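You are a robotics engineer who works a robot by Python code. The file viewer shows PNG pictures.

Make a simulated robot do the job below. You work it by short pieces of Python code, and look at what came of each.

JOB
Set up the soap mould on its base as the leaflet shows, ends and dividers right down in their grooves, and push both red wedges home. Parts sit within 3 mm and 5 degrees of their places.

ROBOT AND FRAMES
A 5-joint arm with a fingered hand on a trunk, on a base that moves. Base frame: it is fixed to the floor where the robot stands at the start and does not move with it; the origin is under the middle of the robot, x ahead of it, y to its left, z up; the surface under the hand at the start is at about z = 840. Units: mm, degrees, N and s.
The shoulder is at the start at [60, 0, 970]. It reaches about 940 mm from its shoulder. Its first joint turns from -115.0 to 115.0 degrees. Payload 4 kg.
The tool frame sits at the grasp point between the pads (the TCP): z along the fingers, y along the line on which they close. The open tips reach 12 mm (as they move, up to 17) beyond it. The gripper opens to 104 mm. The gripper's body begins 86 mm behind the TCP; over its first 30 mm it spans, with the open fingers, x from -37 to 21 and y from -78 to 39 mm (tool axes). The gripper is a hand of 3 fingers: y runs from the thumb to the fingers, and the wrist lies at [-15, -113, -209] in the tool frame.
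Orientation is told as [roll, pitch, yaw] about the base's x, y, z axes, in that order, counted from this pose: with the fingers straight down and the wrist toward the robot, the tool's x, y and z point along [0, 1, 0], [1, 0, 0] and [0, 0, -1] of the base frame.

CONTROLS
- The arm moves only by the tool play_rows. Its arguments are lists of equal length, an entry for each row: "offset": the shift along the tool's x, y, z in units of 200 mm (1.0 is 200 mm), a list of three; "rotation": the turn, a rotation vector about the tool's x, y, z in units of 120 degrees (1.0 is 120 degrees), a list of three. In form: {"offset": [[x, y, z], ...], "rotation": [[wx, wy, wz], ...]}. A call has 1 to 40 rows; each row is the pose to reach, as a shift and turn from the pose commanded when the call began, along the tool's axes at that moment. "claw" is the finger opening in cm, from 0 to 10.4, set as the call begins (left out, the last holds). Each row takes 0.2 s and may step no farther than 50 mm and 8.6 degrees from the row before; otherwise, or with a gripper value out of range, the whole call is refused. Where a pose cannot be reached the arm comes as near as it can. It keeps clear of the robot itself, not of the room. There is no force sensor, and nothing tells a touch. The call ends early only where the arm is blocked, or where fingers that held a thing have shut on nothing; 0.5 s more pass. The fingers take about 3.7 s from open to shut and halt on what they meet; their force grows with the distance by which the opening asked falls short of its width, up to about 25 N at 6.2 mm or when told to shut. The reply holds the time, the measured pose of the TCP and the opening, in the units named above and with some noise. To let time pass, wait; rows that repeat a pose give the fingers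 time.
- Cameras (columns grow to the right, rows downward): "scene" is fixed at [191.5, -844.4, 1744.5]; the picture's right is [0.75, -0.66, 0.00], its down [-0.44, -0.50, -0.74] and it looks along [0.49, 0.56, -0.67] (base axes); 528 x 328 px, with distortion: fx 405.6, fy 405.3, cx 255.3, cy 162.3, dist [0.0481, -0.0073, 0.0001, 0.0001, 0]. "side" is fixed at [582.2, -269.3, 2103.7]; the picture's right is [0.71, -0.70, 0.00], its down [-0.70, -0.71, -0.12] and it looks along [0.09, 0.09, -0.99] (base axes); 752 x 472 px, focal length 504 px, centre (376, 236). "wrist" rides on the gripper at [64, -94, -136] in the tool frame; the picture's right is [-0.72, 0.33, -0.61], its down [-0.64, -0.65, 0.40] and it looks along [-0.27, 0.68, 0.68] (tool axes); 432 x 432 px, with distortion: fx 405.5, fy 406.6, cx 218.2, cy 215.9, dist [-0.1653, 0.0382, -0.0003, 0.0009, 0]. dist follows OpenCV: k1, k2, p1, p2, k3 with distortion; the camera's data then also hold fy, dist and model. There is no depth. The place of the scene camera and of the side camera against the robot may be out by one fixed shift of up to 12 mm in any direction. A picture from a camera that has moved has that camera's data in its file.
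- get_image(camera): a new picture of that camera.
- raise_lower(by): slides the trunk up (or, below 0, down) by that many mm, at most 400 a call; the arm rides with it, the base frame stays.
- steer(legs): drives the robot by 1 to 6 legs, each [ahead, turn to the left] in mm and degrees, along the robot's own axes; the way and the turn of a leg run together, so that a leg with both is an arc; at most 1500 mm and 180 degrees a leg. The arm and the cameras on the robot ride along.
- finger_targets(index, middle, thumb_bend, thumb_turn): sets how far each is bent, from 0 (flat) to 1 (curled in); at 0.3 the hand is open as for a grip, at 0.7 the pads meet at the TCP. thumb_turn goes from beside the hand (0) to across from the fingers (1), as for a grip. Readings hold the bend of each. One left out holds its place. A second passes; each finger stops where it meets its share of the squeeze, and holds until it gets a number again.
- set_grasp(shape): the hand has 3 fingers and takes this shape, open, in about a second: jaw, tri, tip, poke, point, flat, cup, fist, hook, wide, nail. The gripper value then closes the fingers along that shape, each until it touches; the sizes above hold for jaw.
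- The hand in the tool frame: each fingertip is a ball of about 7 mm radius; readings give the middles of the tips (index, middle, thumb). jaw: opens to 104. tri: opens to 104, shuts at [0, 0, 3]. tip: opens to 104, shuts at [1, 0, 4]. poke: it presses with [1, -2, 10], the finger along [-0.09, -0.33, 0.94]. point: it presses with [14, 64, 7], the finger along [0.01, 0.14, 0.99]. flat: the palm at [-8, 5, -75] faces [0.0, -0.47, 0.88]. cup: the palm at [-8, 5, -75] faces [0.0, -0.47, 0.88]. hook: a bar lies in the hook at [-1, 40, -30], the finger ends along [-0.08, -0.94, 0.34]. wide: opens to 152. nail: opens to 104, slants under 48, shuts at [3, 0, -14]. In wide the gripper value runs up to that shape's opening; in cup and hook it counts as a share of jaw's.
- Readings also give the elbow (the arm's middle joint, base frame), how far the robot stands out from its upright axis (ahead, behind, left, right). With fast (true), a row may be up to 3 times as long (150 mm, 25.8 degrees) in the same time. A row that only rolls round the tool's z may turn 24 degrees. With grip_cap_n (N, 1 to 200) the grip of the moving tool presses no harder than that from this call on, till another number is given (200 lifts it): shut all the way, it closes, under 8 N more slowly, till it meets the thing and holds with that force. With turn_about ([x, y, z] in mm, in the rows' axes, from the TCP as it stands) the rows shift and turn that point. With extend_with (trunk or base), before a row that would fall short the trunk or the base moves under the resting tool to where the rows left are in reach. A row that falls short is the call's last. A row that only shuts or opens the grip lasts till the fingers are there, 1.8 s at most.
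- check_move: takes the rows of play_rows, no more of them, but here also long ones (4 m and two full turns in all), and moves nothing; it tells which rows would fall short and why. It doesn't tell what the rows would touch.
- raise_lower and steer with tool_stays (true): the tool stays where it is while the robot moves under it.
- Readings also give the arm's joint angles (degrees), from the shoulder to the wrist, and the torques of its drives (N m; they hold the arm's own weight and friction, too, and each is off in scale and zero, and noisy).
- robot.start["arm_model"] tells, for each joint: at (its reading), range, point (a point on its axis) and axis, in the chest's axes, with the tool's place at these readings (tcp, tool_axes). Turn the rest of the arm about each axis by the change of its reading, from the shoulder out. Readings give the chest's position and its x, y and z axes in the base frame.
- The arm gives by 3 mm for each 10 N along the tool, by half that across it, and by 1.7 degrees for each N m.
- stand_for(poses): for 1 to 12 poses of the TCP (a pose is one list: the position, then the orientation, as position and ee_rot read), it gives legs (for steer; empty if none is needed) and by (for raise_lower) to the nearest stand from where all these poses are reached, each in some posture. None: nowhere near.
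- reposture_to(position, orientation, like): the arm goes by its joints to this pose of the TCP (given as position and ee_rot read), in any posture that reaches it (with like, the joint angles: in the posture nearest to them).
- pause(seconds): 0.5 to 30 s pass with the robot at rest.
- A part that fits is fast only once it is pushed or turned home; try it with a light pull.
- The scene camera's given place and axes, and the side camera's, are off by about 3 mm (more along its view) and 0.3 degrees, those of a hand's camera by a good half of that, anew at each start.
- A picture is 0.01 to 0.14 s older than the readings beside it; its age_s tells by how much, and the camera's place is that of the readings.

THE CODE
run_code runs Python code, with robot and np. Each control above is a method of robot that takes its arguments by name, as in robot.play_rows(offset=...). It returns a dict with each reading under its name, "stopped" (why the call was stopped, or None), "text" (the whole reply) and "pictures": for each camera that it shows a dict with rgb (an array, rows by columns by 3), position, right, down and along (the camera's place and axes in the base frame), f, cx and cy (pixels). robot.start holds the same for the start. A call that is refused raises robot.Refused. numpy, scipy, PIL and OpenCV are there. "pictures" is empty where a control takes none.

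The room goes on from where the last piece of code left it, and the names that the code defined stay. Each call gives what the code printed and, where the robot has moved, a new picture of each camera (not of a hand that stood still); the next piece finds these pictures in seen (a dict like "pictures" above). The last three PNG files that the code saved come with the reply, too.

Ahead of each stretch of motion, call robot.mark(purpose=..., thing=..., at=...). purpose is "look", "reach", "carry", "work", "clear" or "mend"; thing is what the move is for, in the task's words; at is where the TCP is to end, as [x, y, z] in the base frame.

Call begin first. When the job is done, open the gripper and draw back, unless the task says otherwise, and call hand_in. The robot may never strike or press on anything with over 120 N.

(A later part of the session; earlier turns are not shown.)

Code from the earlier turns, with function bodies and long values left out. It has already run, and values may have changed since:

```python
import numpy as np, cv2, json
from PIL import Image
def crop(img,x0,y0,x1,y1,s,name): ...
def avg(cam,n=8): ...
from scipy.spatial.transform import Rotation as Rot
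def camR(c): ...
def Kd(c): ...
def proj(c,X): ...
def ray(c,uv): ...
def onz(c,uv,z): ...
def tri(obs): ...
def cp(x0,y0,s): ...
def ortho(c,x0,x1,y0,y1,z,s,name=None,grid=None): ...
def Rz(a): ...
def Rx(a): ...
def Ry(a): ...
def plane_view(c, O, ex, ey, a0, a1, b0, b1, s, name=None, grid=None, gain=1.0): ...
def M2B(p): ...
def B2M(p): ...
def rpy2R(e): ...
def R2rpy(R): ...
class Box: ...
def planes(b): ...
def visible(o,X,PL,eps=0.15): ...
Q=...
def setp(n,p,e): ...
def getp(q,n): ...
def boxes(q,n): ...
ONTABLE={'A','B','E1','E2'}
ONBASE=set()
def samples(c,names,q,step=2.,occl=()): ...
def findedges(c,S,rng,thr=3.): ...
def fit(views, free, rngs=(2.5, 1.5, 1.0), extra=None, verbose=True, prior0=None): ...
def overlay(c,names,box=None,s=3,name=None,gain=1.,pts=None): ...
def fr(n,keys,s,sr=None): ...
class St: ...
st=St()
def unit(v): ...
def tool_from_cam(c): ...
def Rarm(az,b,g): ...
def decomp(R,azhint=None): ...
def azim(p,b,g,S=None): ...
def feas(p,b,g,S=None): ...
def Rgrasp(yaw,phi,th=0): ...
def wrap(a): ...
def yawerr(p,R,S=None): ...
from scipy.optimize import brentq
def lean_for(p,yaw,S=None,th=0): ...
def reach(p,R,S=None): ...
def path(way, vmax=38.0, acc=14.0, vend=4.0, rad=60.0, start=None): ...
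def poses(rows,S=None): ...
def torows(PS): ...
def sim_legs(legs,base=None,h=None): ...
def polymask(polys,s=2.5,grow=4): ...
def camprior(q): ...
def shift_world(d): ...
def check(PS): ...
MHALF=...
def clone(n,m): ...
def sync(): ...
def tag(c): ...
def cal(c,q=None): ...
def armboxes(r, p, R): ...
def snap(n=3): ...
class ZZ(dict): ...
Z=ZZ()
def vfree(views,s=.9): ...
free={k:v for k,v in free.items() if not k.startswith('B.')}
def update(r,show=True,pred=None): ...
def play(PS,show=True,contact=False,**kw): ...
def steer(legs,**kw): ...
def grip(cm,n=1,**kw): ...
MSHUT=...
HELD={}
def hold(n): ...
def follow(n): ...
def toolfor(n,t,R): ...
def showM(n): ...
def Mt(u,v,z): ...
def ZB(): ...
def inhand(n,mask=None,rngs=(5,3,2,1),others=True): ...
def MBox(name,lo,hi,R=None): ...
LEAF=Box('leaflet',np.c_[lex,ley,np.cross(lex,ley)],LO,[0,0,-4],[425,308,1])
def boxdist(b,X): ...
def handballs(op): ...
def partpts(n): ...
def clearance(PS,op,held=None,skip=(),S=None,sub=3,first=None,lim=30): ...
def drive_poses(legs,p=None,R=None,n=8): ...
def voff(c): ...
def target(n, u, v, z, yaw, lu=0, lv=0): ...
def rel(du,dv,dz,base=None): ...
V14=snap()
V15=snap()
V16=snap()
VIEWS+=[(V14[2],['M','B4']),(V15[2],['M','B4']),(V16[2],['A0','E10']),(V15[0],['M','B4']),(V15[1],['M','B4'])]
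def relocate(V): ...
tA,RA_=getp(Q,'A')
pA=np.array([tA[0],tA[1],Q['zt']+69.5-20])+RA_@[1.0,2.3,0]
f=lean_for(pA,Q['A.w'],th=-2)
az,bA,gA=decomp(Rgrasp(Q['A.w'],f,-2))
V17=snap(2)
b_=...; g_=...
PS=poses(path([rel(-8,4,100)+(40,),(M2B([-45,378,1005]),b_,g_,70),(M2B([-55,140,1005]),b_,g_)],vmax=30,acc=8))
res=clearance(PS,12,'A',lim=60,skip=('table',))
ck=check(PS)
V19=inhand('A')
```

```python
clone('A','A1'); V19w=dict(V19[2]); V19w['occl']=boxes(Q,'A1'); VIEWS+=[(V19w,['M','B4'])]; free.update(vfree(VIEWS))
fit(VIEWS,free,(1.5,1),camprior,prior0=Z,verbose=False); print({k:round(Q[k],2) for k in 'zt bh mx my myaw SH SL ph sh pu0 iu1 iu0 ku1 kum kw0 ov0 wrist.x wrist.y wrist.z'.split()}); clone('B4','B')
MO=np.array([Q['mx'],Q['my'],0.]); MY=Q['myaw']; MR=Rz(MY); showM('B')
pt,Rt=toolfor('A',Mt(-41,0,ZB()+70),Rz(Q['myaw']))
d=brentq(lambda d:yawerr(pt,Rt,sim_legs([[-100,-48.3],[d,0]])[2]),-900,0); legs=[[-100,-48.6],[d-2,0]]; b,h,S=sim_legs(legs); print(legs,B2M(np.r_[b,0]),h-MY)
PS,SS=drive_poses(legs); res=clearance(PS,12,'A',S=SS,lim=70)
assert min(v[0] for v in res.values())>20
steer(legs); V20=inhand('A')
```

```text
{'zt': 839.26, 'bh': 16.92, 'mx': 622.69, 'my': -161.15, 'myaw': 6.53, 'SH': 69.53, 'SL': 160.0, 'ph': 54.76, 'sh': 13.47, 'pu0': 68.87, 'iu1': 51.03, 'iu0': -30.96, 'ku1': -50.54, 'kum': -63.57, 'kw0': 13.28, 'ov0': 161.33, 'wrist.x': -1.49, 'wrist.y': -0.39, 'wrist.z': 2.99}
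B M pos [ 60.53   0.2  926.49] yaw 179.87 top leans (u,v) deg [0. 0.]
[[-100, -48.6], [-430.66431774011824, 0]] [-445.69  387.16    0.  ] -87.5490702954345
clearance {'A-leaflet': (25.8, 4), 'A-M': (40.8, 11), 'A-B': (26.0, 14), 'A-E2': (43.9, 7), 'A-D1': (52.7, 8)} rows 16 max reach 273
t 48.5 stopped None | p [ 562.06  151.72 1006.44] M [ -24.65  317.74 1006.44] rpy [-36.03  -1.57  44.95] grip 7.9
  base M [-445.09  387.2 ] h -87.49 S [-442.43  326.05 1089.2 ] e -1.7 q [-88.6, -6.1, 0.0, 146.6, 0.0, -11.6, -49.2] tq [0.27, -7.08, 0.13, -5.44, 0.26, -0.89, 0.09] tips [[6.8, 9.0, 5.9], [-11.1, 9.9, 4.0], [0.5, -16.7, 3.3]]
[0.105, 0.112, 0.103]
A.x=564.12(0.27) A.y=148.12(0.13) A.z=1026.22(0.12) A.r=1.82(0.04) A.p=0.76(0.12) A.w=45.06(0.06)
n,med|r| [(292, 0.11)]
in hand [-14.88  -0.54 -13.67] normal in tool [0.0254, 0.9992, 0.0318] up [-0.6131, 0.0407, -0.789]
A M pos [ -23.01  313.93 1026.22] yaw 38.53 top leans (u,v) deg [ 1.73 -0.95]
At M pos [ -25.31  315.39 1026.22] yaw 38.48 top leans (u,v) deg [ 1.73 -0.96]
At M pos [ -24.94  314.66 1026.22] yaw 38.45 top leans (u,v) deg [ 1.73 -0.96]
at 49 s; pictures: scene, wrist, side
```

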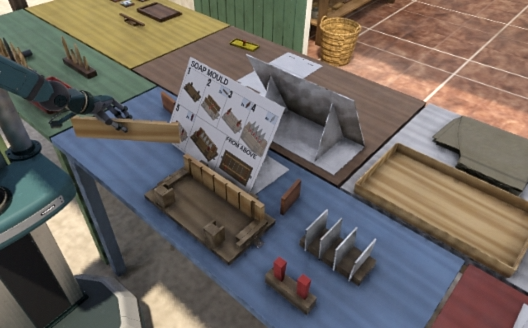

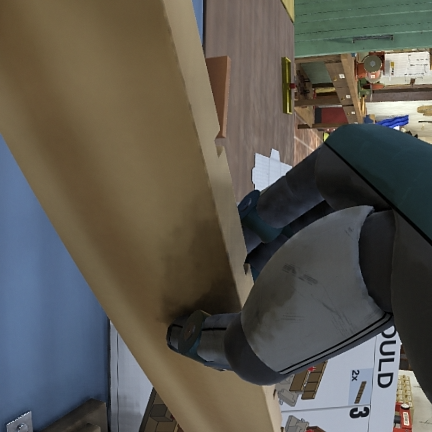

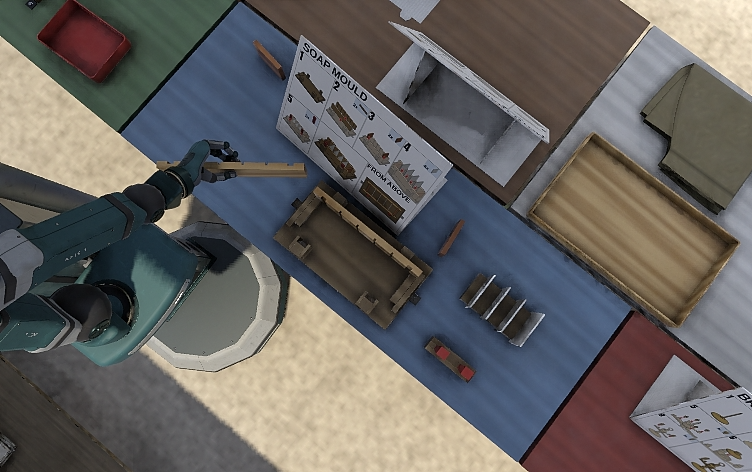

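```python
def setnormal(n,nt):
    t,R=HELD[n]; a=np.cross(R[:,0],unit(nt)); D=Rot.from_rotvec(a).as_matrix(); c=np.array([-1,-1.5,3.]); HELD[n]=(c+D@(t-c),D@R)
setnormal('A',[0.003,1,0.032])
w1,e=target('A',-36,0,ZB()+70+95,0); w2,e=target('A',-36,0.2,ZB()+70+23,0); print('yaw error',e)
PS=poses(path([w1+(35,),w2],vmax=28,acc=7)); res=clearance(PS,12,'A',lim=40); print(check(PS))
assert min(v[0] for v in res.values())>3
play(PS); V21=inhand('A')
overlay(V21[2],['A','B','M'],None,2.5,'a.png',1.4); overlay(V21[0],['A','B','M'],(265,160,445,335),6,'b.png',1.6)
```

```text
yaw error 1.029073353497779
clearance {'A-B': (25.9, 2), 'A-M': (4.4, 15)} rows 18 max reach 359
None
t 52.4 stopped None | p [ 587.13 -160.79  929.69] M [-35.3    4.41 929.69] rpy [-37.83  -1.48   8.6 ] grip 7.9
  base M [-445.03  387.29] h -87.50 S [-442.78  326.85 1089.2 ] e -0.9 q [-51.1, 20.2, 0.0, 131.4, 0.0, -23.6, -51.1] tq [0.49, -13.75, 0.07, -4.18, 0.24, -0.92, 0.03] tips [[6.8, 9.0, 5.9], [-11.1, 9.9, 4.0], [0.5, -16.7, 3.3]]
  meas-cmd (M) [-1.01  1.43  0.73] rot [0.01 0.08 0.05]
[0.121, 0.128, 0.12]
A.x=585.95(0.22) A.y=-163.99(0.16) A.z=949.70(0.11) A.r=-0.04(0.06) A.p=0.35(0.12) A.w=8.49(0.11)
n,med|r| [(259, 0.11)]
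in hand [-14.66  -1.12 -14.  ] normal in tool [0.0181, 0.9995, 0.0264] up [-0.6125, 0.0319, -0.7898]
A M pos [-36.83   1.36 949.7 ] yaw 1.96 top leans (u,v) deg [0.35 0.05]
At M pos [-37.48   2.49 949.7 ] yaw 1.96 top leans (u,v) deg [0.35 0.05]
At M pos [-36.65   2.81 949.7 ] yaw 2.04 top leans (u,v) deg [0.35 0.05]
at 52 s; pictures: scene, wrist, side, a.png, b.png
```

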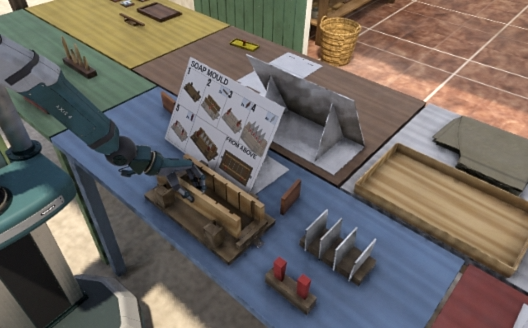

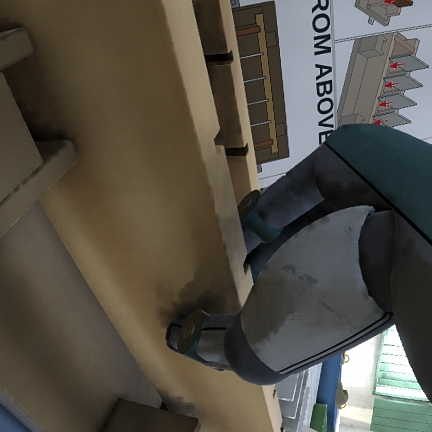

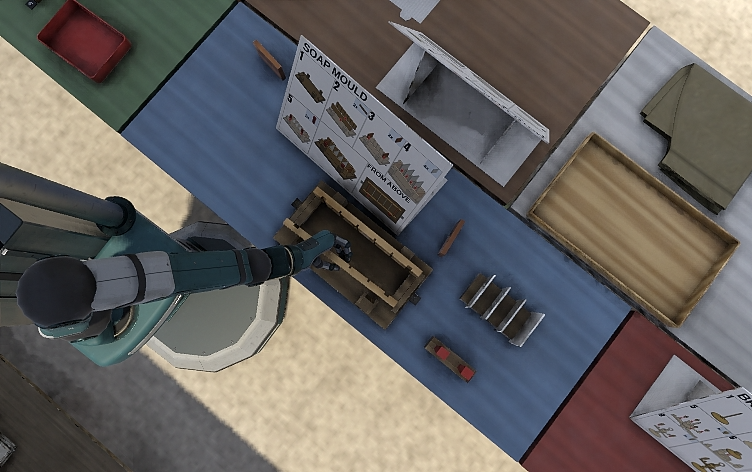

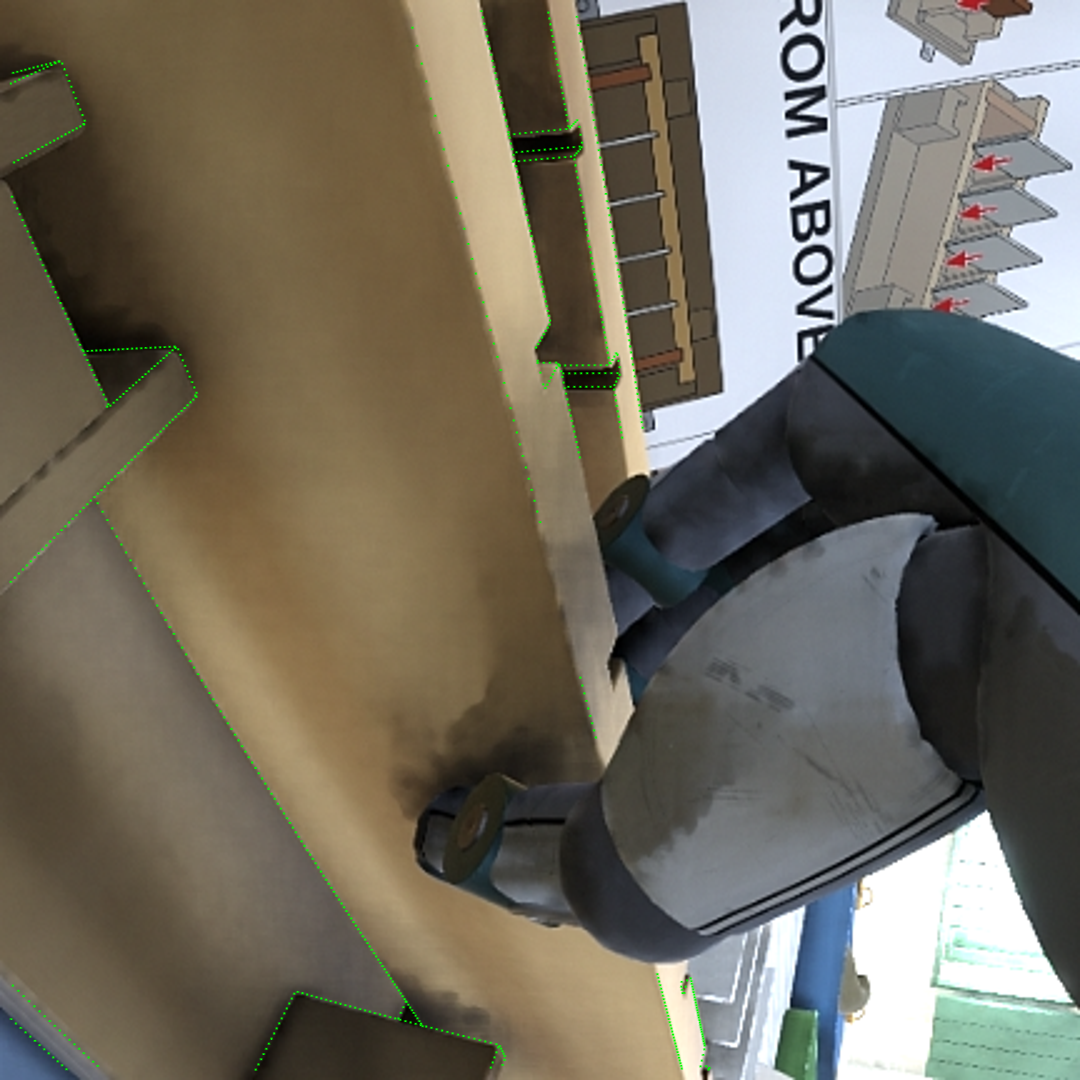

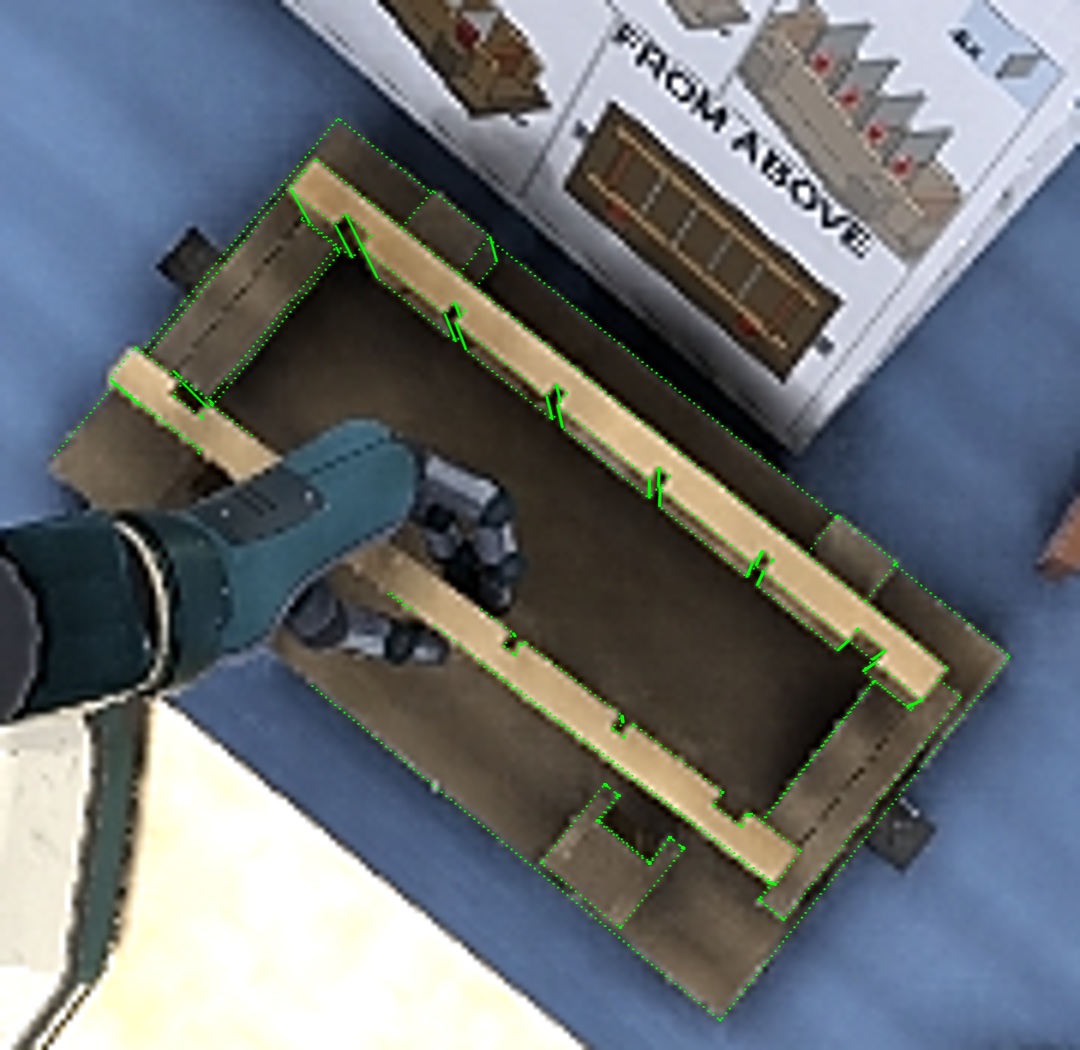

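```python
def joint(V,n,fixed,rngs=(2,1.2,1),cams=(0,1,2),sv=1.5,extra_free={}):
    f={**fr(n,'xyzrpw',5,3),**fr(V[2]['id'],'xyz',sv),**extra_free}
    fit([(V[i],[n]+fixed) for i in cams],f,rngs,prior0=Z); o=voff(V[2]); d=V[2]['tool'][0]+o-st.p; st.p=st.p+d; hold(n); showM(n); return d
d=joint(V21,'A',['M','B']); st.cmd=(st.p.copy(),st.cmd[1])
w1,e=target('A',-42.4,0.2,ZB()+70+18,0); w2,e=target('A',-42.4,0.2,ZB()+70+8,0); print(e)
play(poses(path([w1+(1.5,),w2],vmax=4,acc=3,vend=2)),contact=True); V22=inhand('A',others=False); joint(V22,'A',['M','B'])
overlay(V22[0],['A','B','M'],(265,160,445,335),6,'b.png',1.6)
```

```text
A.x=585.41(0.13) A.y=-163.16(0.13) A.z=949.78(0.08) A.r=-0.07(0.03) A.p=0.11(0.08) A.w=8.47(0.05) v24.x=-0.03(0.07) v24.y=0.62(0.05) v24.z=-0.18(0.06)
n,med|r| [(1186, 0.21), (713, 0.21), (562, 0.21)]
in hand [-14.6   -1.59 -14.38] normal in tool [0.0152, 0.9996, 0.0233] up [-0.6121, 0.0277, -0.7903]
A M pos [-37.27   2.25 949.78] yaw 1.93 top leans (u,v) deg [0.11 0.08]
1.339596360586853
t 53.9 stopped None | p [ 582.47 -163.56  914.52] M [-40.23   2.19 914.52] rpy [-37.86  -1.4    8.12] grip 7.6
  base M [-444.92  387.33] h -87.49 S [-442.65  326.9  1089.2 ] e -0.9 q [-50.5, 22.4, 0.0, 131.9, 0.0, -26.3, -51.1] tq [1.6, -12.11, 0.13, -2.64, 0.27, -0.28, 0.02] tips [[8.0, 9.4, 5.0], [-11.1, 9.9, 4.0], [2.1, -15.4, 3.2]]
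  meas-cmd (M) [ 0.08 -0.8   0.61] rot [-0.1   0.19  0.12]
[0.109, 0.116, 0.108]
A.x=584.70(0.68) A.y=-169.23(0.55) A.z=933.05(0.33) A.r=-3.32(0.11) A.p=3.08(0.38) A.w=1.64(0.16)
n,med|r| [(123, 0.15)]
in hand [-16.03   1.86 -10.95] normal in tool [-0.0413, 0.9906, 0.1307] up [-0.5701, 0.084, -0.8173]
A M pos [-38.66  -3.71 933.05] yaw -4.90 top leans (u,v) deg [3.34 3.04]
A.x=584.87(0.24) A.y=-169.74(0.25) A.z=931.99(0.15) A.r=-3.20(0.08) A.p=3.27(0.16) A.w=1.67(0.11) v25.x=-0.50(0.05) v25.y=0.44(0.03) v25.z=-0.59(0.04)
n,med|r| [(1111, 0.22), (698, 0.21), (529, 0.28)]
in hand [-16.55   2.37  -9.94] normal in tool [-0.0387, 0.9904, 0.133] up [-0.5719, 0.0872, -0.8157]
A M pos [-38.55  -4.23 931.99] yaw -4.87 top leans (u,v) deg [3.53 2.91]
at 54 s; pictures: scene, wrist, side, b.png
```

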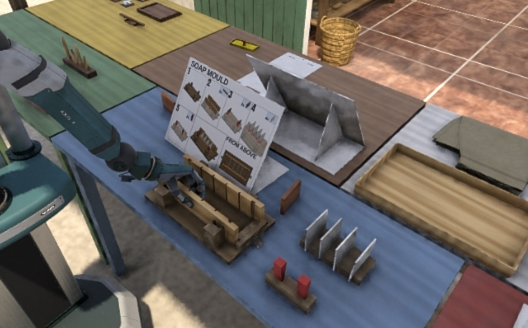

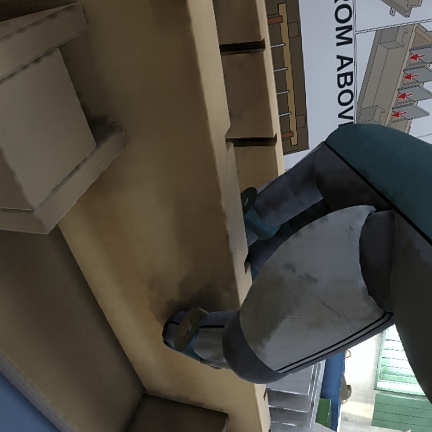

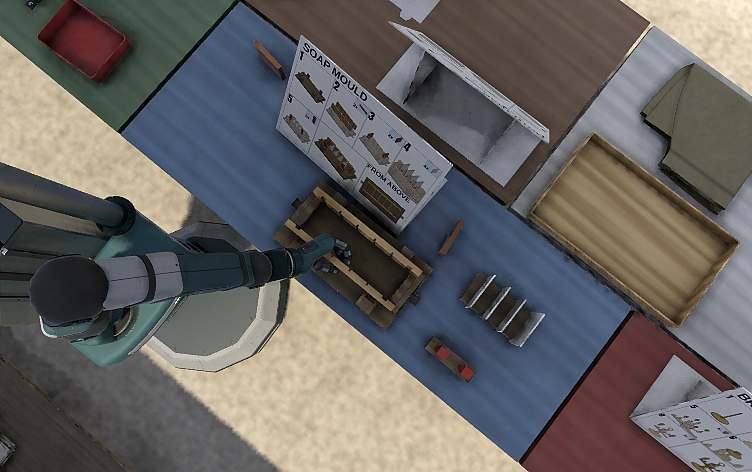

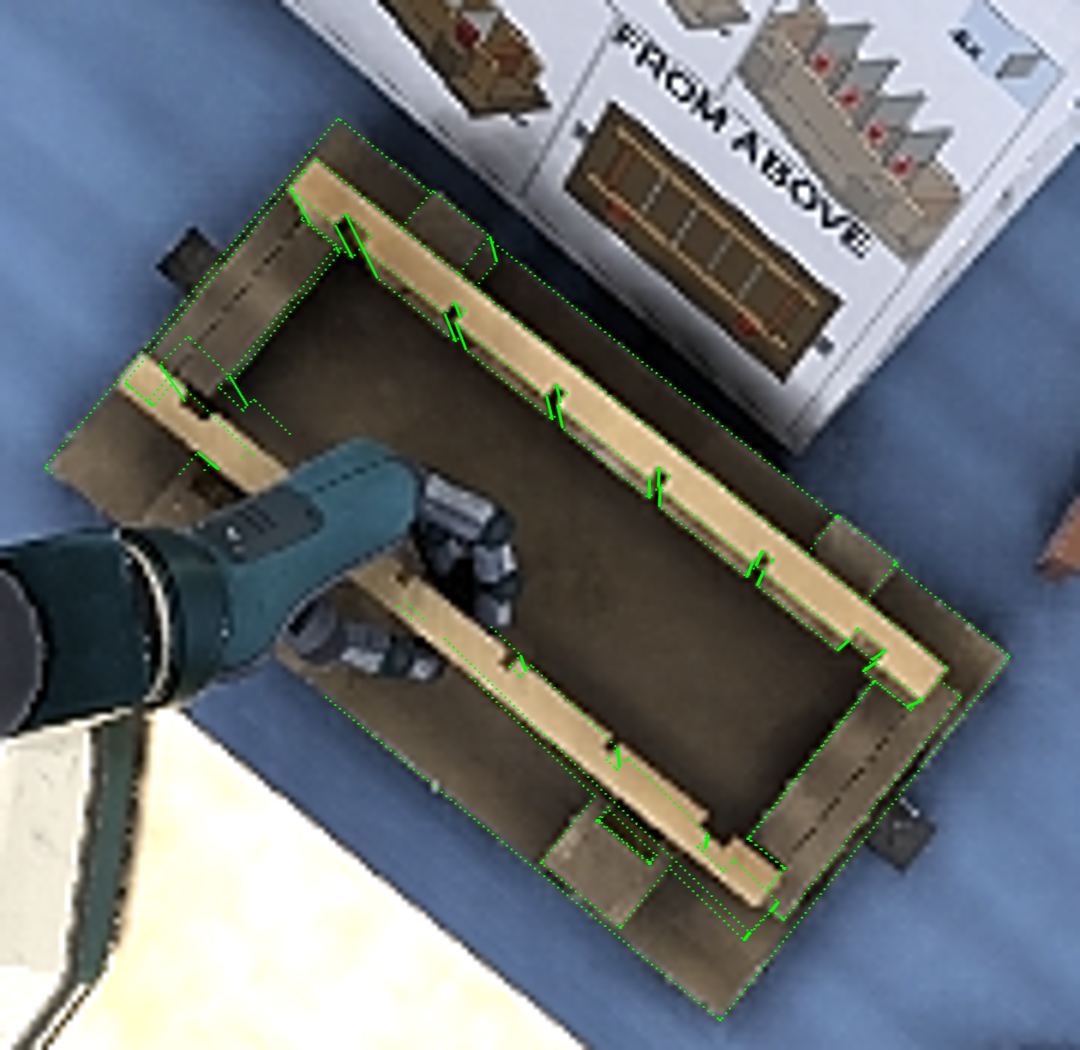

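```python
def score(views,n):
    s=0;N=0
    for c,names in views:
        S_=[x for x in samples(cal(c),names,Q,4. if c['cam']=='wrist' else 2.,c.get('occl',())) if x[0]==n]; E=findedges(c,S_,1.); d={x[:5]:x[5] for x in S_}
        s+=sum(e[7]*np.exp(-.5*(np.linalg.norm(e[5]-d[e[:5]])/.4)**2) for e in E); N+=len(S_)
    return round(s,1),N
def setM(n,u,v,z,yaw,lu=0,lv=0): setp(n,Mt(u,v,z),Rot.from_matrix(Rz(Q['myaw'])@Ry(lu)@Rx(-lv)@Rz(yaw)).as_euler('xyz',degrees=True))
vw=[(c,['A','M','B']) for c in V22]; best=[]
for lv in(-3.5,-2,-1,1):
    setM('A',-42.5,0,934.5,0,0,lv); fit(vw,fr('A','xyzrpw',5,3),(3,2,1),verbose=False); sc_=score(vw,'A'); print(sc_,end=' '); showM('A'); best.append((sc_[0],dict(Q)))
Q.update(max(best,key=lambda b:b[0])[1]); joint(V22,'A',['M','B'])
print(B2M(boxes(Q,'A')[0].V))
overlay(V22[2],['A','B','M'],None,2.5,'a.png',1.4); overlay(V22[0],['A','B','M'],(265,160,445,335),6,'b.png',1.6); overlay(V22[1],['A','B','M'],(135,140,290,275),7,'c.png',1.6)
```

```text
(np.float64(486.5), 601) A M pos [-42.49  -0.03 933.  ] yaw -0.05 top leans (u,v) deg [ 0.26 -2.54]
(np.float64(487.1), 601) A M pos [-42.5   -0.03 933.  ] yaw -0.05 top leans (u,v) deg [ 0.25 -2.54]
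(np.float64(487.1), 601) A M pos [-42.5   -0.04 933.  ] yaw -0.05 top leans (u,v) deg [ 0.25 -2.54]
(np.float64(253.6), 603) A M pos [-42.69   0.43 934.56] yaw -0.11 top leans (u,v) deg [0.28 0.5 ]
A.x=580.48(0.12) A.y=-166.02(0.13) A.z=933.01(0.07) A.r=2.54(0.03) A.p=0.26(0.08) A.w=6.48(0.05) v25.x=-0.50(0.05) v25.y=0.44(0.03) v25.z=-0.59(0.04)
n,med|r| [(1190, 0.19), (719, 0.18), (654, 0.21)]
in hand [-13.83  -1.43 -13.45] normal in tool [-0.0049, 0.9992, 0.0403] up [-0.6479, 0.0275, -0.7612]
A M pos [-42.5   -0.03 933.01] yaw -0.05 top leans (u,v) deg [ 0.25 -2.54]
[[ -50.88 -156.79  856.5 ]
 [ -50.57 -159.87  925.96]
 [ -50.52  162.9   870.67]
 [ -50.22  159.82  940.13]
 [ -41.15 -156.8   856.45]
 [ -40.84 -159.88  925.91]
 [ -40.79  162.89  870.63]
 [ -40.48  159.81  940.09]]
at 54 s; pictures: a.png, b.png, c.png
```

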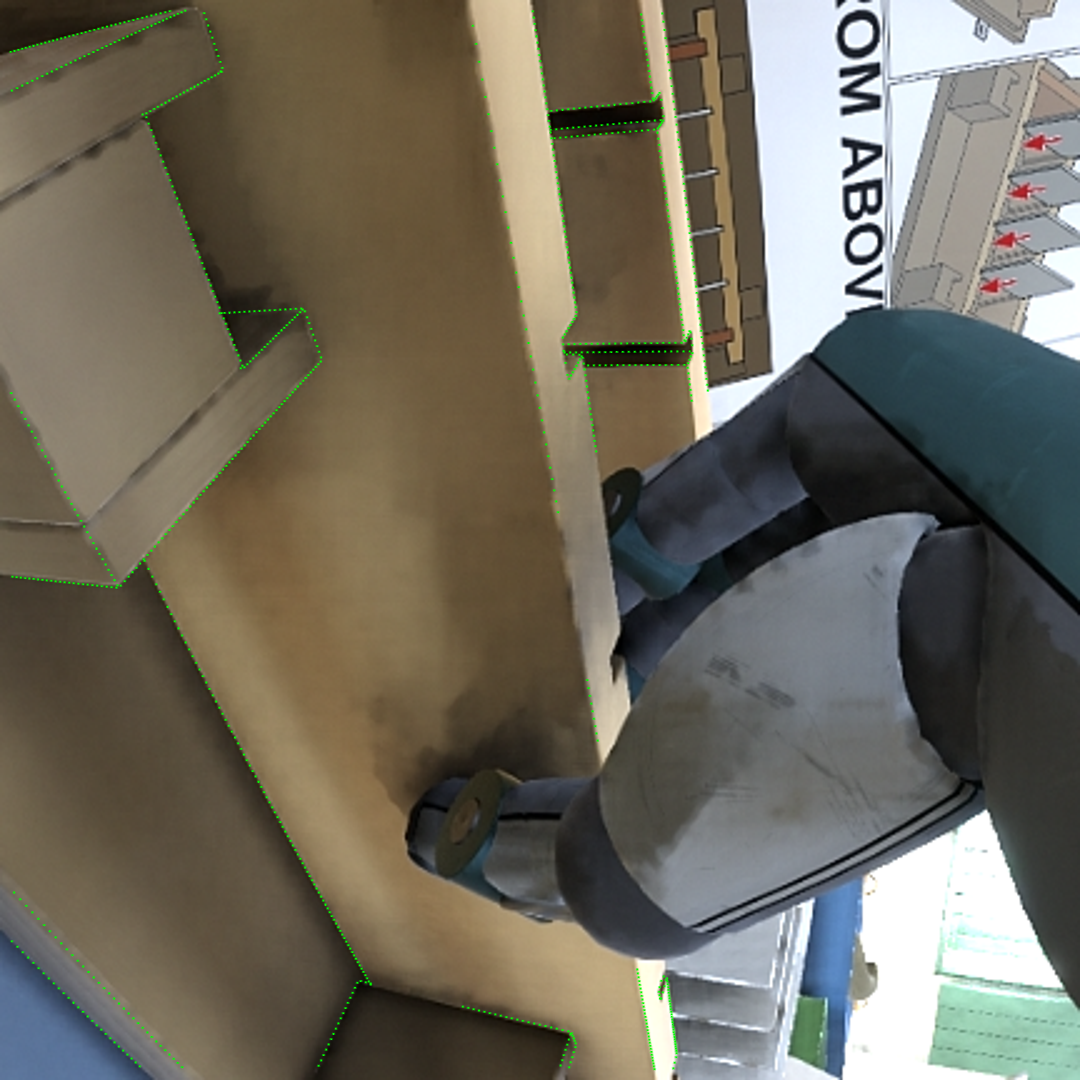

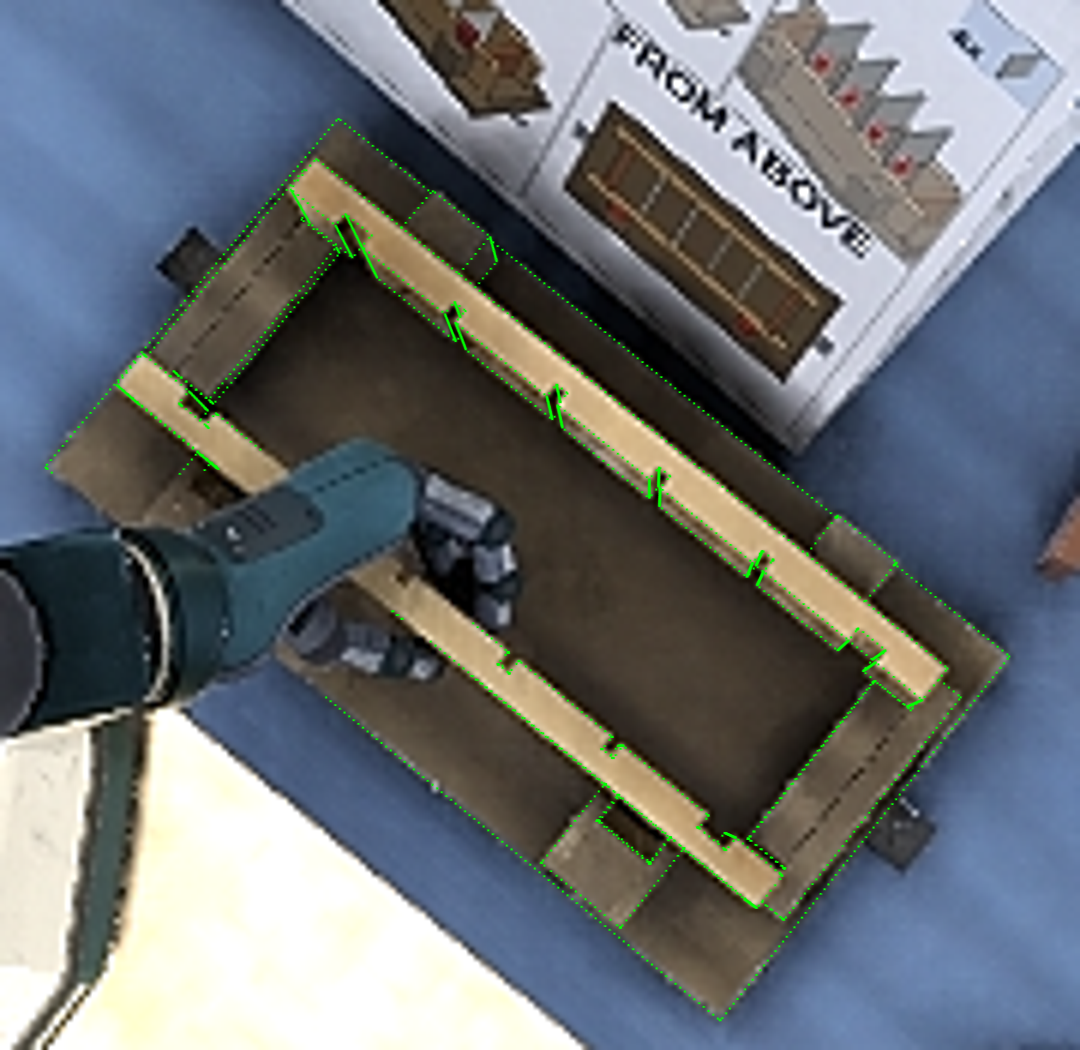

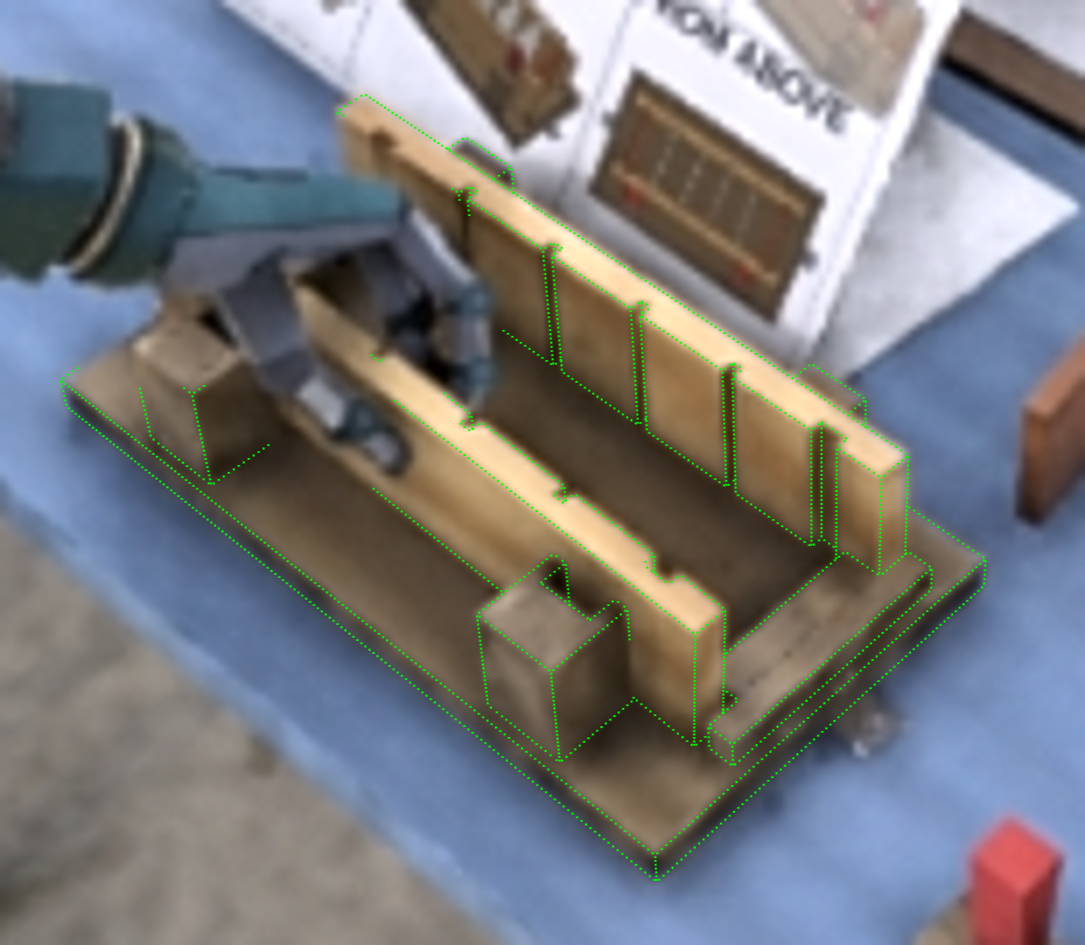

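```python
robot.mark(purpose='mend',thing='second side board',at=rel(0,-1,-7)[0].tolist())
PS=poses([np.r_[w[0],w[1],w[2]] for w in [rel(0,-1.5,.7),rel(0,-3.2,.7),rel(0,-3.2,-.8),rel(0,-2.5,-3),rel(0,-1.6,-5.3),rel(0,-1.0,-7.2)]])
play(PS,contact=True)
V23=snap(2); V23[2]['mask']=MSHUT
def multistart(V,n,fixed,starts,cams=(0,1,2),rngs=(3,2,1)):
    vw=[(V[i],[n]+fixed) for i in cams]; best=[]
    for s_ in starts:
        if s_ is None: follow(n)
        else: setM(n,*s_)
        fit(vw,fr(n,'xyzrpw',5,3),rngs,verbose=False); best.append((score(vw,n),dict(Q)))
    print([(float(b[0][0]),b[0][1]) for b in best]); Q.update(max(best,key=lambda b:b[0][0])[1])
multistart(V23,'A',['M','B'],[(-42.5,0,926,0,0,0),None]); joint(V23,'A',['M','B'])
print(B2M(boxes(Q,'A')[0].V)[:4])
```

```text
t 55.5 stopped None | p [ 582.76 -164.51  907.44] M [-40.06   1.21 907.44] rpy [-37.72  -1.61   7.76] grip 7.6
  base M [-445.01  387.84] h -87.50 S [-442.63  327.59 1089.1 ] e -0.6 q [-50.4, 23.7, 0.0, 131.6, 0.0, -27.4, -50.8] tq [1.81, -13.42, 0.19, -4.4, 0.26, -1.05, -0.05] tips [[5.1, 8.8, 5.1], [-11.1, 9.9, 4.0], [1.0, -16.3, 2.4]]
  meas-cmd (M) [ 0.26 -0.78  0.72] rot [ 0.04 -0.02 -0.14]
[(466.3, 609), (234.6, 514)]
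A.x=580.58(0.12) A.y=-166.41(0.13) A.z=925.93(0.07) A.r=0.04(0.03) A.p=0.09(0.09) A.w=6.39(0.06) v26.x=-0.36(0.06) v26.y=0.62(0.03) v26.z=-1.37(0.04)
n,med|r| [(1226, 0.19), (717, 0.17), (709, 0.27)]
in hand [-13.97  -1.58 -14.38] normal in tool [-0.0007, 0.9993, 0.0381] up [-0.6121, 0.0297, -0.7902]
A M pos [-42.44  -0.44 925.93] yaw -0.14 top leans (u,v) deg [ 0.09 -0.04]
[[ -50.84 -160.37  856.31]
 [ -50.72 -160.42  925.84]
 [ -50.06  159.63  856.53]
 [ -49.95  159.58  926.05]]
at 56 s; pictures: scene, wrist, side
```

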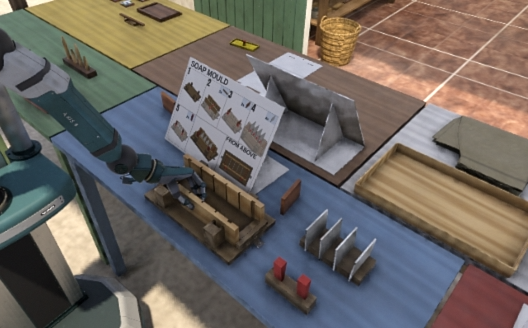

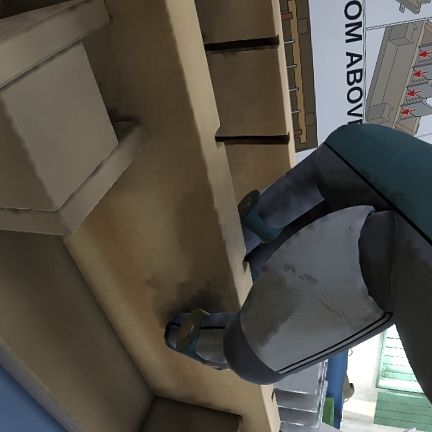

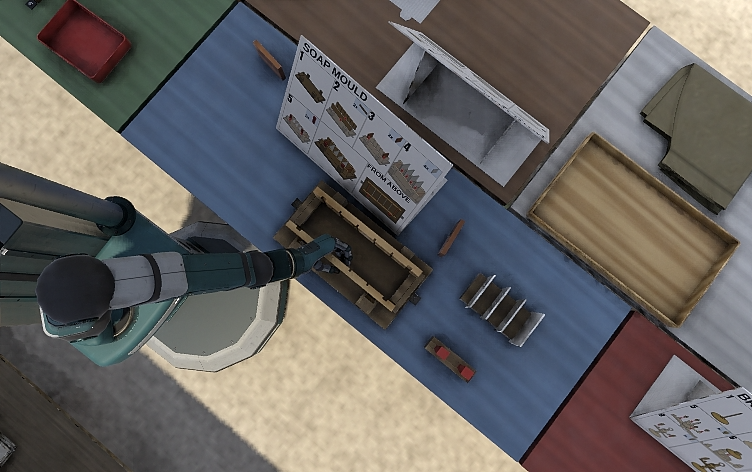

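```python
robot.mark(purpose='clear',thing='second side board',at=rel(0,40,85)[0].tolist())
grip(4.0)
PS=poses(path([rel(0,4,50),rel(0,40,85)])); clearance(PS,40); play(PS)
V24=snap(); V24[2]['mask']=MHALF; ONBASE.add('A'); Q['A.r']=Q['A.p']=0
fit([(c,['A','B','M']) for c in V24],{**fr('A','xyw',5),**fr('B','xyw',5),**fr(V24[2]['id'],'xyz',1.5)},(2,1.2,1),prior0=Z); showM('A'); showM('B')
clone('E10','E1'); clone('E20','E2'); clone('E1','Et'); fit([(V24[0],['Et']),(V24[1],['Et'])],fr('Et','xyw',5),(2,1)); showM('E1'); showM('Et')
def plategrasp(n,off,D,S=None,th=-2.,yo=1.2):
    t,R=getp(Q,n); t=boxes(Q,n)[0].V[[1,3,5,7]].mean(0); p=t+R@[yo,off,-D]
    f=brentq(lambda f:yawerr(p,R@Rgrasp(0,f,th),S),-70,70); return p,R@Rgrasp(0,f,th),f
for legs in([[130,0],[50,24]],[[150,0],[50,24]],[[170,0],[50,24]]):
    b,h,S=sim_legs(legs); p,R,f=plategrasp('E1',15,11,S); az=decomp(R)[0]
    print(legs,'S',B2M(S),'lean %.1f az %.1f j1 %.1f'%(f,az-MY,az-h),decomp(R)[1:]); clearance([(p+[0,0,50],R),(p,R)],40,S=S,first=(p+[0,0,110],R),lim=70)
    t=boxes(Q,'E1')[0].V[[1,3,5,7]].mean(0); HELD['E1']=(R.T@(t-p),R.T@getp(Q,'E1')[1]); pt,Rt=toolfor('E1',Mt(9,-130,ZB()+70),Rz(MY-90))
    d=brentq(lambda d:yawerr(pt,Rt,sim_legs([[d,0]])[2]),-900,300); S2=sim_legs([[d,0]])[2]; print('   place S',B2M(S2),end=' '); clearance([(pt,Rt)],12,S=S2,first=(pt,Rt)); clearance([(pt,Rt)],34,S=S2,first=(pt,Rt))
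H=handballs(9); c=V22[0]; im=overlay(c,[],(265,215,365,295),11,None,1.7); X=c['tool'][0]+H[:,:3]@c['tool'][1].T
for uv,x,r in zip(proj(cal(c),X),X,H[:,3]): cv2.circle(im,tuple(((uv-[265,215])*11).astype(int).tolist()),int(r*504/np.linalg.norm(x-c['position'])*11),(255,255,0),1)
Image.fromarray(im).save('a.png')
```

```text
t 56.7 stopped None | p [ 582.89 -164.6   907.31] M [-39.94   1.1  907.31] rpy [-37.73  -1.63   7.78] grip 40.6
  base M [-445.02  387.79] h -87.50 S [-442.7   327.47 1089.1 ] e -0.7 q [-50.4, 23.8, 0.0, 131.6, 0.0, -27.5, -50.8] tq [0.87, -13.04, 0.11, -3.33, 0.27, -0.64, 0.07] tips [[6.3, 28.1, 3.1], [-11.1, 27.2, 3.2], [-0.5, -28.4, 2.3]]
  meas-cmd (M) [ 0.37 -0.89  0.6 ] rot [ 0.03 -0.04 -0.12]
clearance {'hand-A': (10.3, 1)} rows 6 max reach 353
t 58.3 stopped None | p [ 577.7  -123.77  991.95] M [-40.45  42.26 991.95] rpy [-37.92  -1.67  11.66] grip 40.4
  base M [-445.07  387.8 ] h -87.50 S [-442.65  327.56 1089.1 ] e -0.5 q [-54.2, 7.6, 0.0, 134.9, 0.0, -14.8, -51.0] tq [1.42, -9.7, 0.11, -4.76, 0.28, -0.64, 0.06] tips [[6.5, 27.3, 4.7], [-11.1, 27.2, 3.2], [0.0, -28.3, 3.2]]
  meas-cmd (M) [-0.29  0.6   0.51] rot [-0.15 -0.09  0.09]
A.x=580.69(0.07) A.y=-166.32(0.11) A.w=6.40(0.02) B.x=682.77(0.07) B.y=-153.97(0.09) B.w=-173.63(0.03) v27.x=-0.28(0.08) v27.y=0.24(0.09) v27.z=-0.84(0.07)
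n,med|r| [(1183, 0.19), (835, 0.17), (1034, 0.13)]
A M pos [-42.32  -0.36 925.93] yaw -0.13 top leans (u,v) deg [0. 0.]
B M pos [ 60.5    0.3  926.49] yaw 179.84 top leans (u,v) deg [0. 0.]
Et.x=816.05(0.25) Et.y=340.48(0.66) Et.w=-2.27(0.35)
n,med|r| [(100, 0.18), (41, 0.09)]
E1 M pos [249.34 477.09 872.84] yaw -8.57 top leans (u,v) deg [0. 0.]
Et M pos [249.16 476.38 872.84] yaw -8.80 top leans (u,v) deg [0. 0.]
[[130, 0], [50, 24]] S [-400.19  156.17 1089.1 ] lean 31.7 az 24.4 j1 87.9 (np.float64(11.620643239758294), np.float64(44.48825927312735))
clearance {'hand-leaflet': (35.3, 2), 'hand-E1': (13.5, 2), 'hand-table': (44.1, 2)} rows 2 max reach 573
   place S [-451.54  535.89 1089.1 ] clearance {'hand-M': (29.7, 1), 'hand-A': (21.6, 1), 'hand-B': (14.2, 1)} rows 1 max reach 652
clearance {'hand-A': (22.5, 1), 'hand-B': (14.4, 1)} rows 1 max reach 652
[[150, 0], [50, 24]] S [-399.32  136.19 1089.1 ] lean 33.7 az 25.8 j1 89.3 (np.float64(12.695776877223203), np.float64(46.61944716679351))
clearance {'hand-leaflet': (31.7, 2), 'hand-E1': (13.5, 2), 'hand-table': (43.9, 2)} rows 2 max reach 577
   place S [-449.85  497.24 1089.1 ] clearance {'hand-M': (29.5, 1), 'hand-A': (19.9, 1), 'hand-B': (14.3, 1)} rows 1 max reach 615
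clearance {'hand-M': (29.8, 1), 'hand-A': (20.9, 1), 'hand-B': (14.4, 1)} rows 1 max reach 615
[[170, 0], [50, 24]] S [-398.45  116.21 1089.1 ] lean 35.7 az 27.2 j1 90.7 (np.float64(13.85042200005244), np.float64(48.75737396849991))
clearance {'hand-leaflet': (28.0, 2), 'hand-E1': (13.5, 2), 'hand-table': (43.6, 2), 'arm-leaflet': (68.2, 2)} rows 2 max reach 581
   place S [-448.32  462.2  1089.1 ] clearance {'hand-M': (29.3, 1), 'hand-A': (18.2, 1), 'hand-B': (14.3, 1)} rows 1 max reach 583
clearance {'hand-M': (29.6, 1), 'hand-A': (19.3, 1), 'hand-B': (14.5, 1)} rows 1 max reach 583
at 58 s; pictures: scene, wrist, side, a.png
```

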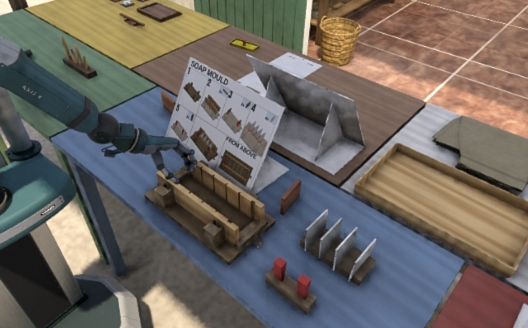

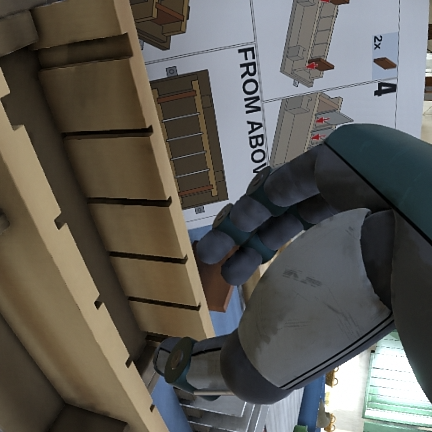

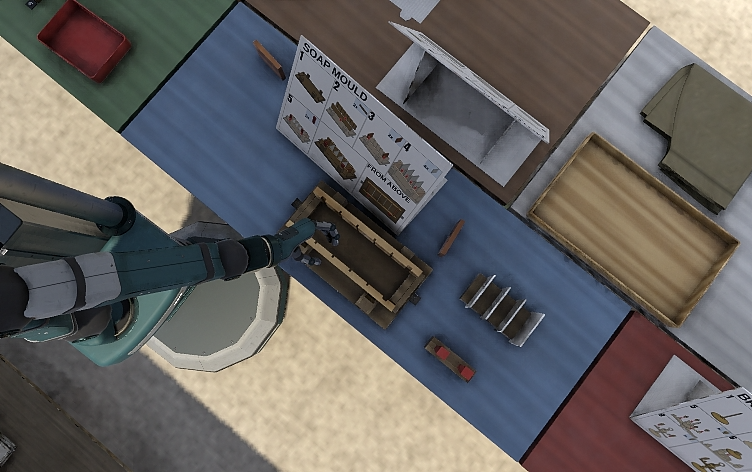

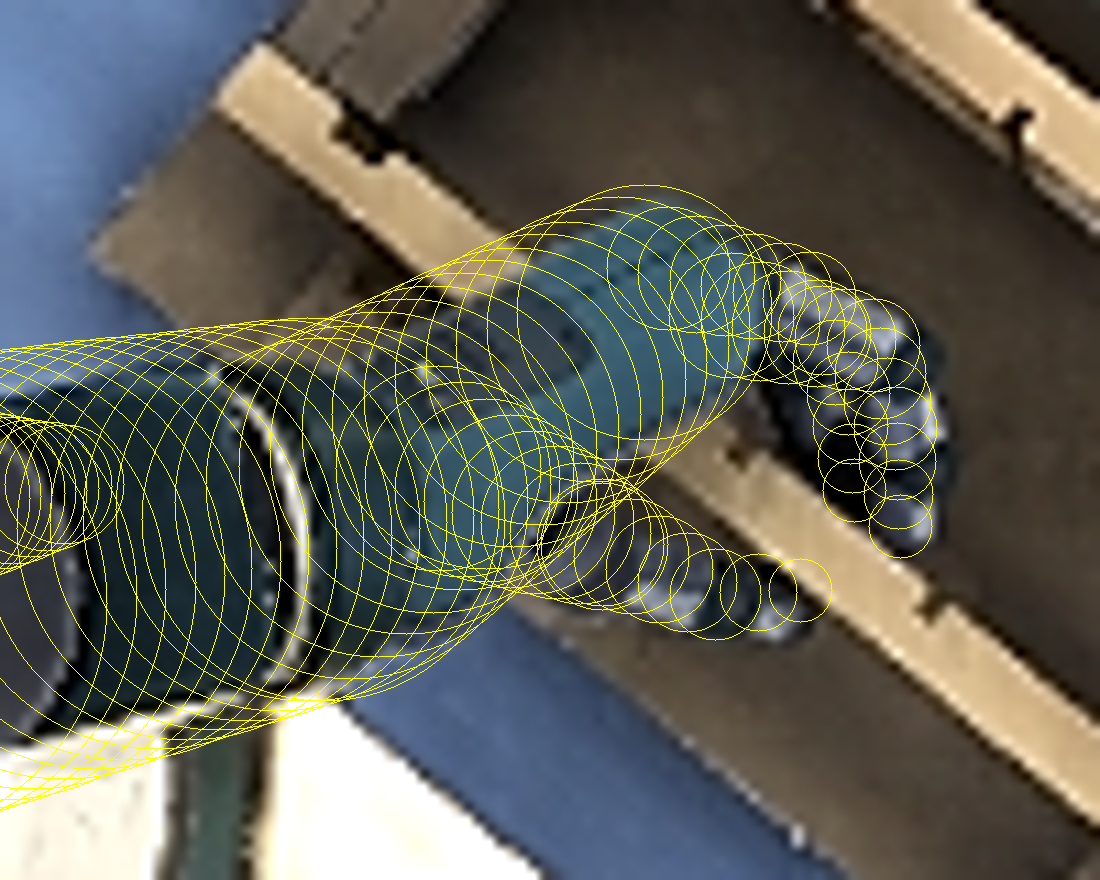

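```python
legs=[[186,0],[50,24]]; b,h,S=sim_legs(legs); p,R,f=plategrasp('E1',13,11,S)
PS,SS=drive_poses(legs); res=clearance(PS,40,S=SS,lim=50); assert not res or min(v[0] for v in res.values())>25
robot.mark(purpose='reach',thing='end',at=p.tolist())
steer(legs)
p,R,f=plategrasp('E1',13,11); az,b_,g_=decomp(R); print(f,az-st.h)
V25=snap(); V25[2]['mask']=MHALF
PS=poses(path([(M2B([110,500,985]),b_,g_*.8,90),(p+[0,0,45],b_,g_)])); res=clearance(PS,40,lim=70); ck=check(PS); print(ck)
assert ck is None and min(v[0] for k,v in res.items() if k[1]!='E1')>30
play(PS)
V26=snap(); V26[2]['mask']=MHALF; V26[2]['occl']=[LEAF]
clone('E1','Et'); fit([(V26[2],['Et'])],fr('Et','xyw',5),(3,2,1)); showM('Et')
overlay(V26[2],['Et'],None,2.5,'a.png',1.4,np.linspace(LEAF.V[1],LEAF.V[3],30))
```

```text
clearance {} rows 16 max reach 336
t 61.2 stopped None | p [ 709.13 -147.71  992.61] M [ 87.4    3.53 992.61] rpy [-37.94  -1.67  35.95] grip 40.4
  base M [-425.06  152.9 ] h -63.18 S [-398.11   98.59 1089.  ] e -1.1 q [-54.2, 7.6, 0.0, 134.8, 0.0, -14.6, -50.9] tq [0.52, -10.56, 0.17, -4.52, 0.27, -0.69, 0.09] tips [[6.5, 27.3, 4.7], [-11.1, 27.2, 3.2], [0.0, -28.3, 3.2]]
37.296397452871524 91.41702436463652
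clearance {'hand-leaflet': (33.7, 27), 'hand-B': (48.4, 8), 'hand-M': (64.7, 7), 'hand-E1': (23.9, 26)} rows 27 max reach 580
None
t 67.1 stopped None | p [817.81 353.82 943.15] M [252.43 489.43 943.15] rpy [37.21 -1.31 -3.42] grip 40.4
  base M [-425.    152.94] h -63.21 S [-398.1    99.64 1089.  ] e 0.4 q [-91.4, 48.2, 0.0, 80.1, 0.0, 0.2, 50.7] tq [1.1, -20.61, 0.26, -5.47, 0.27, -0.76, -0.01] tips [[6.5, 27.3, 4.7], [-11.1, 27.2, 3.2], [0.0, -28.3, 3.2]]
  meas-cmd (M) [-0.07 -0.6   0.24] rot [-0.06  0.3  -0.17]
Et.x=816.58(0.13) Et.y=341.34(0.10) Et.w=-2.14(0.26)
n,med|r| [(124, 0.21)]
Et M pos [249.79 477.17 872.84] yaw -8.67 top leans (u,v) deg [0. 0.]
at 67 s; pictures: scene, wrist, side, a.png
```

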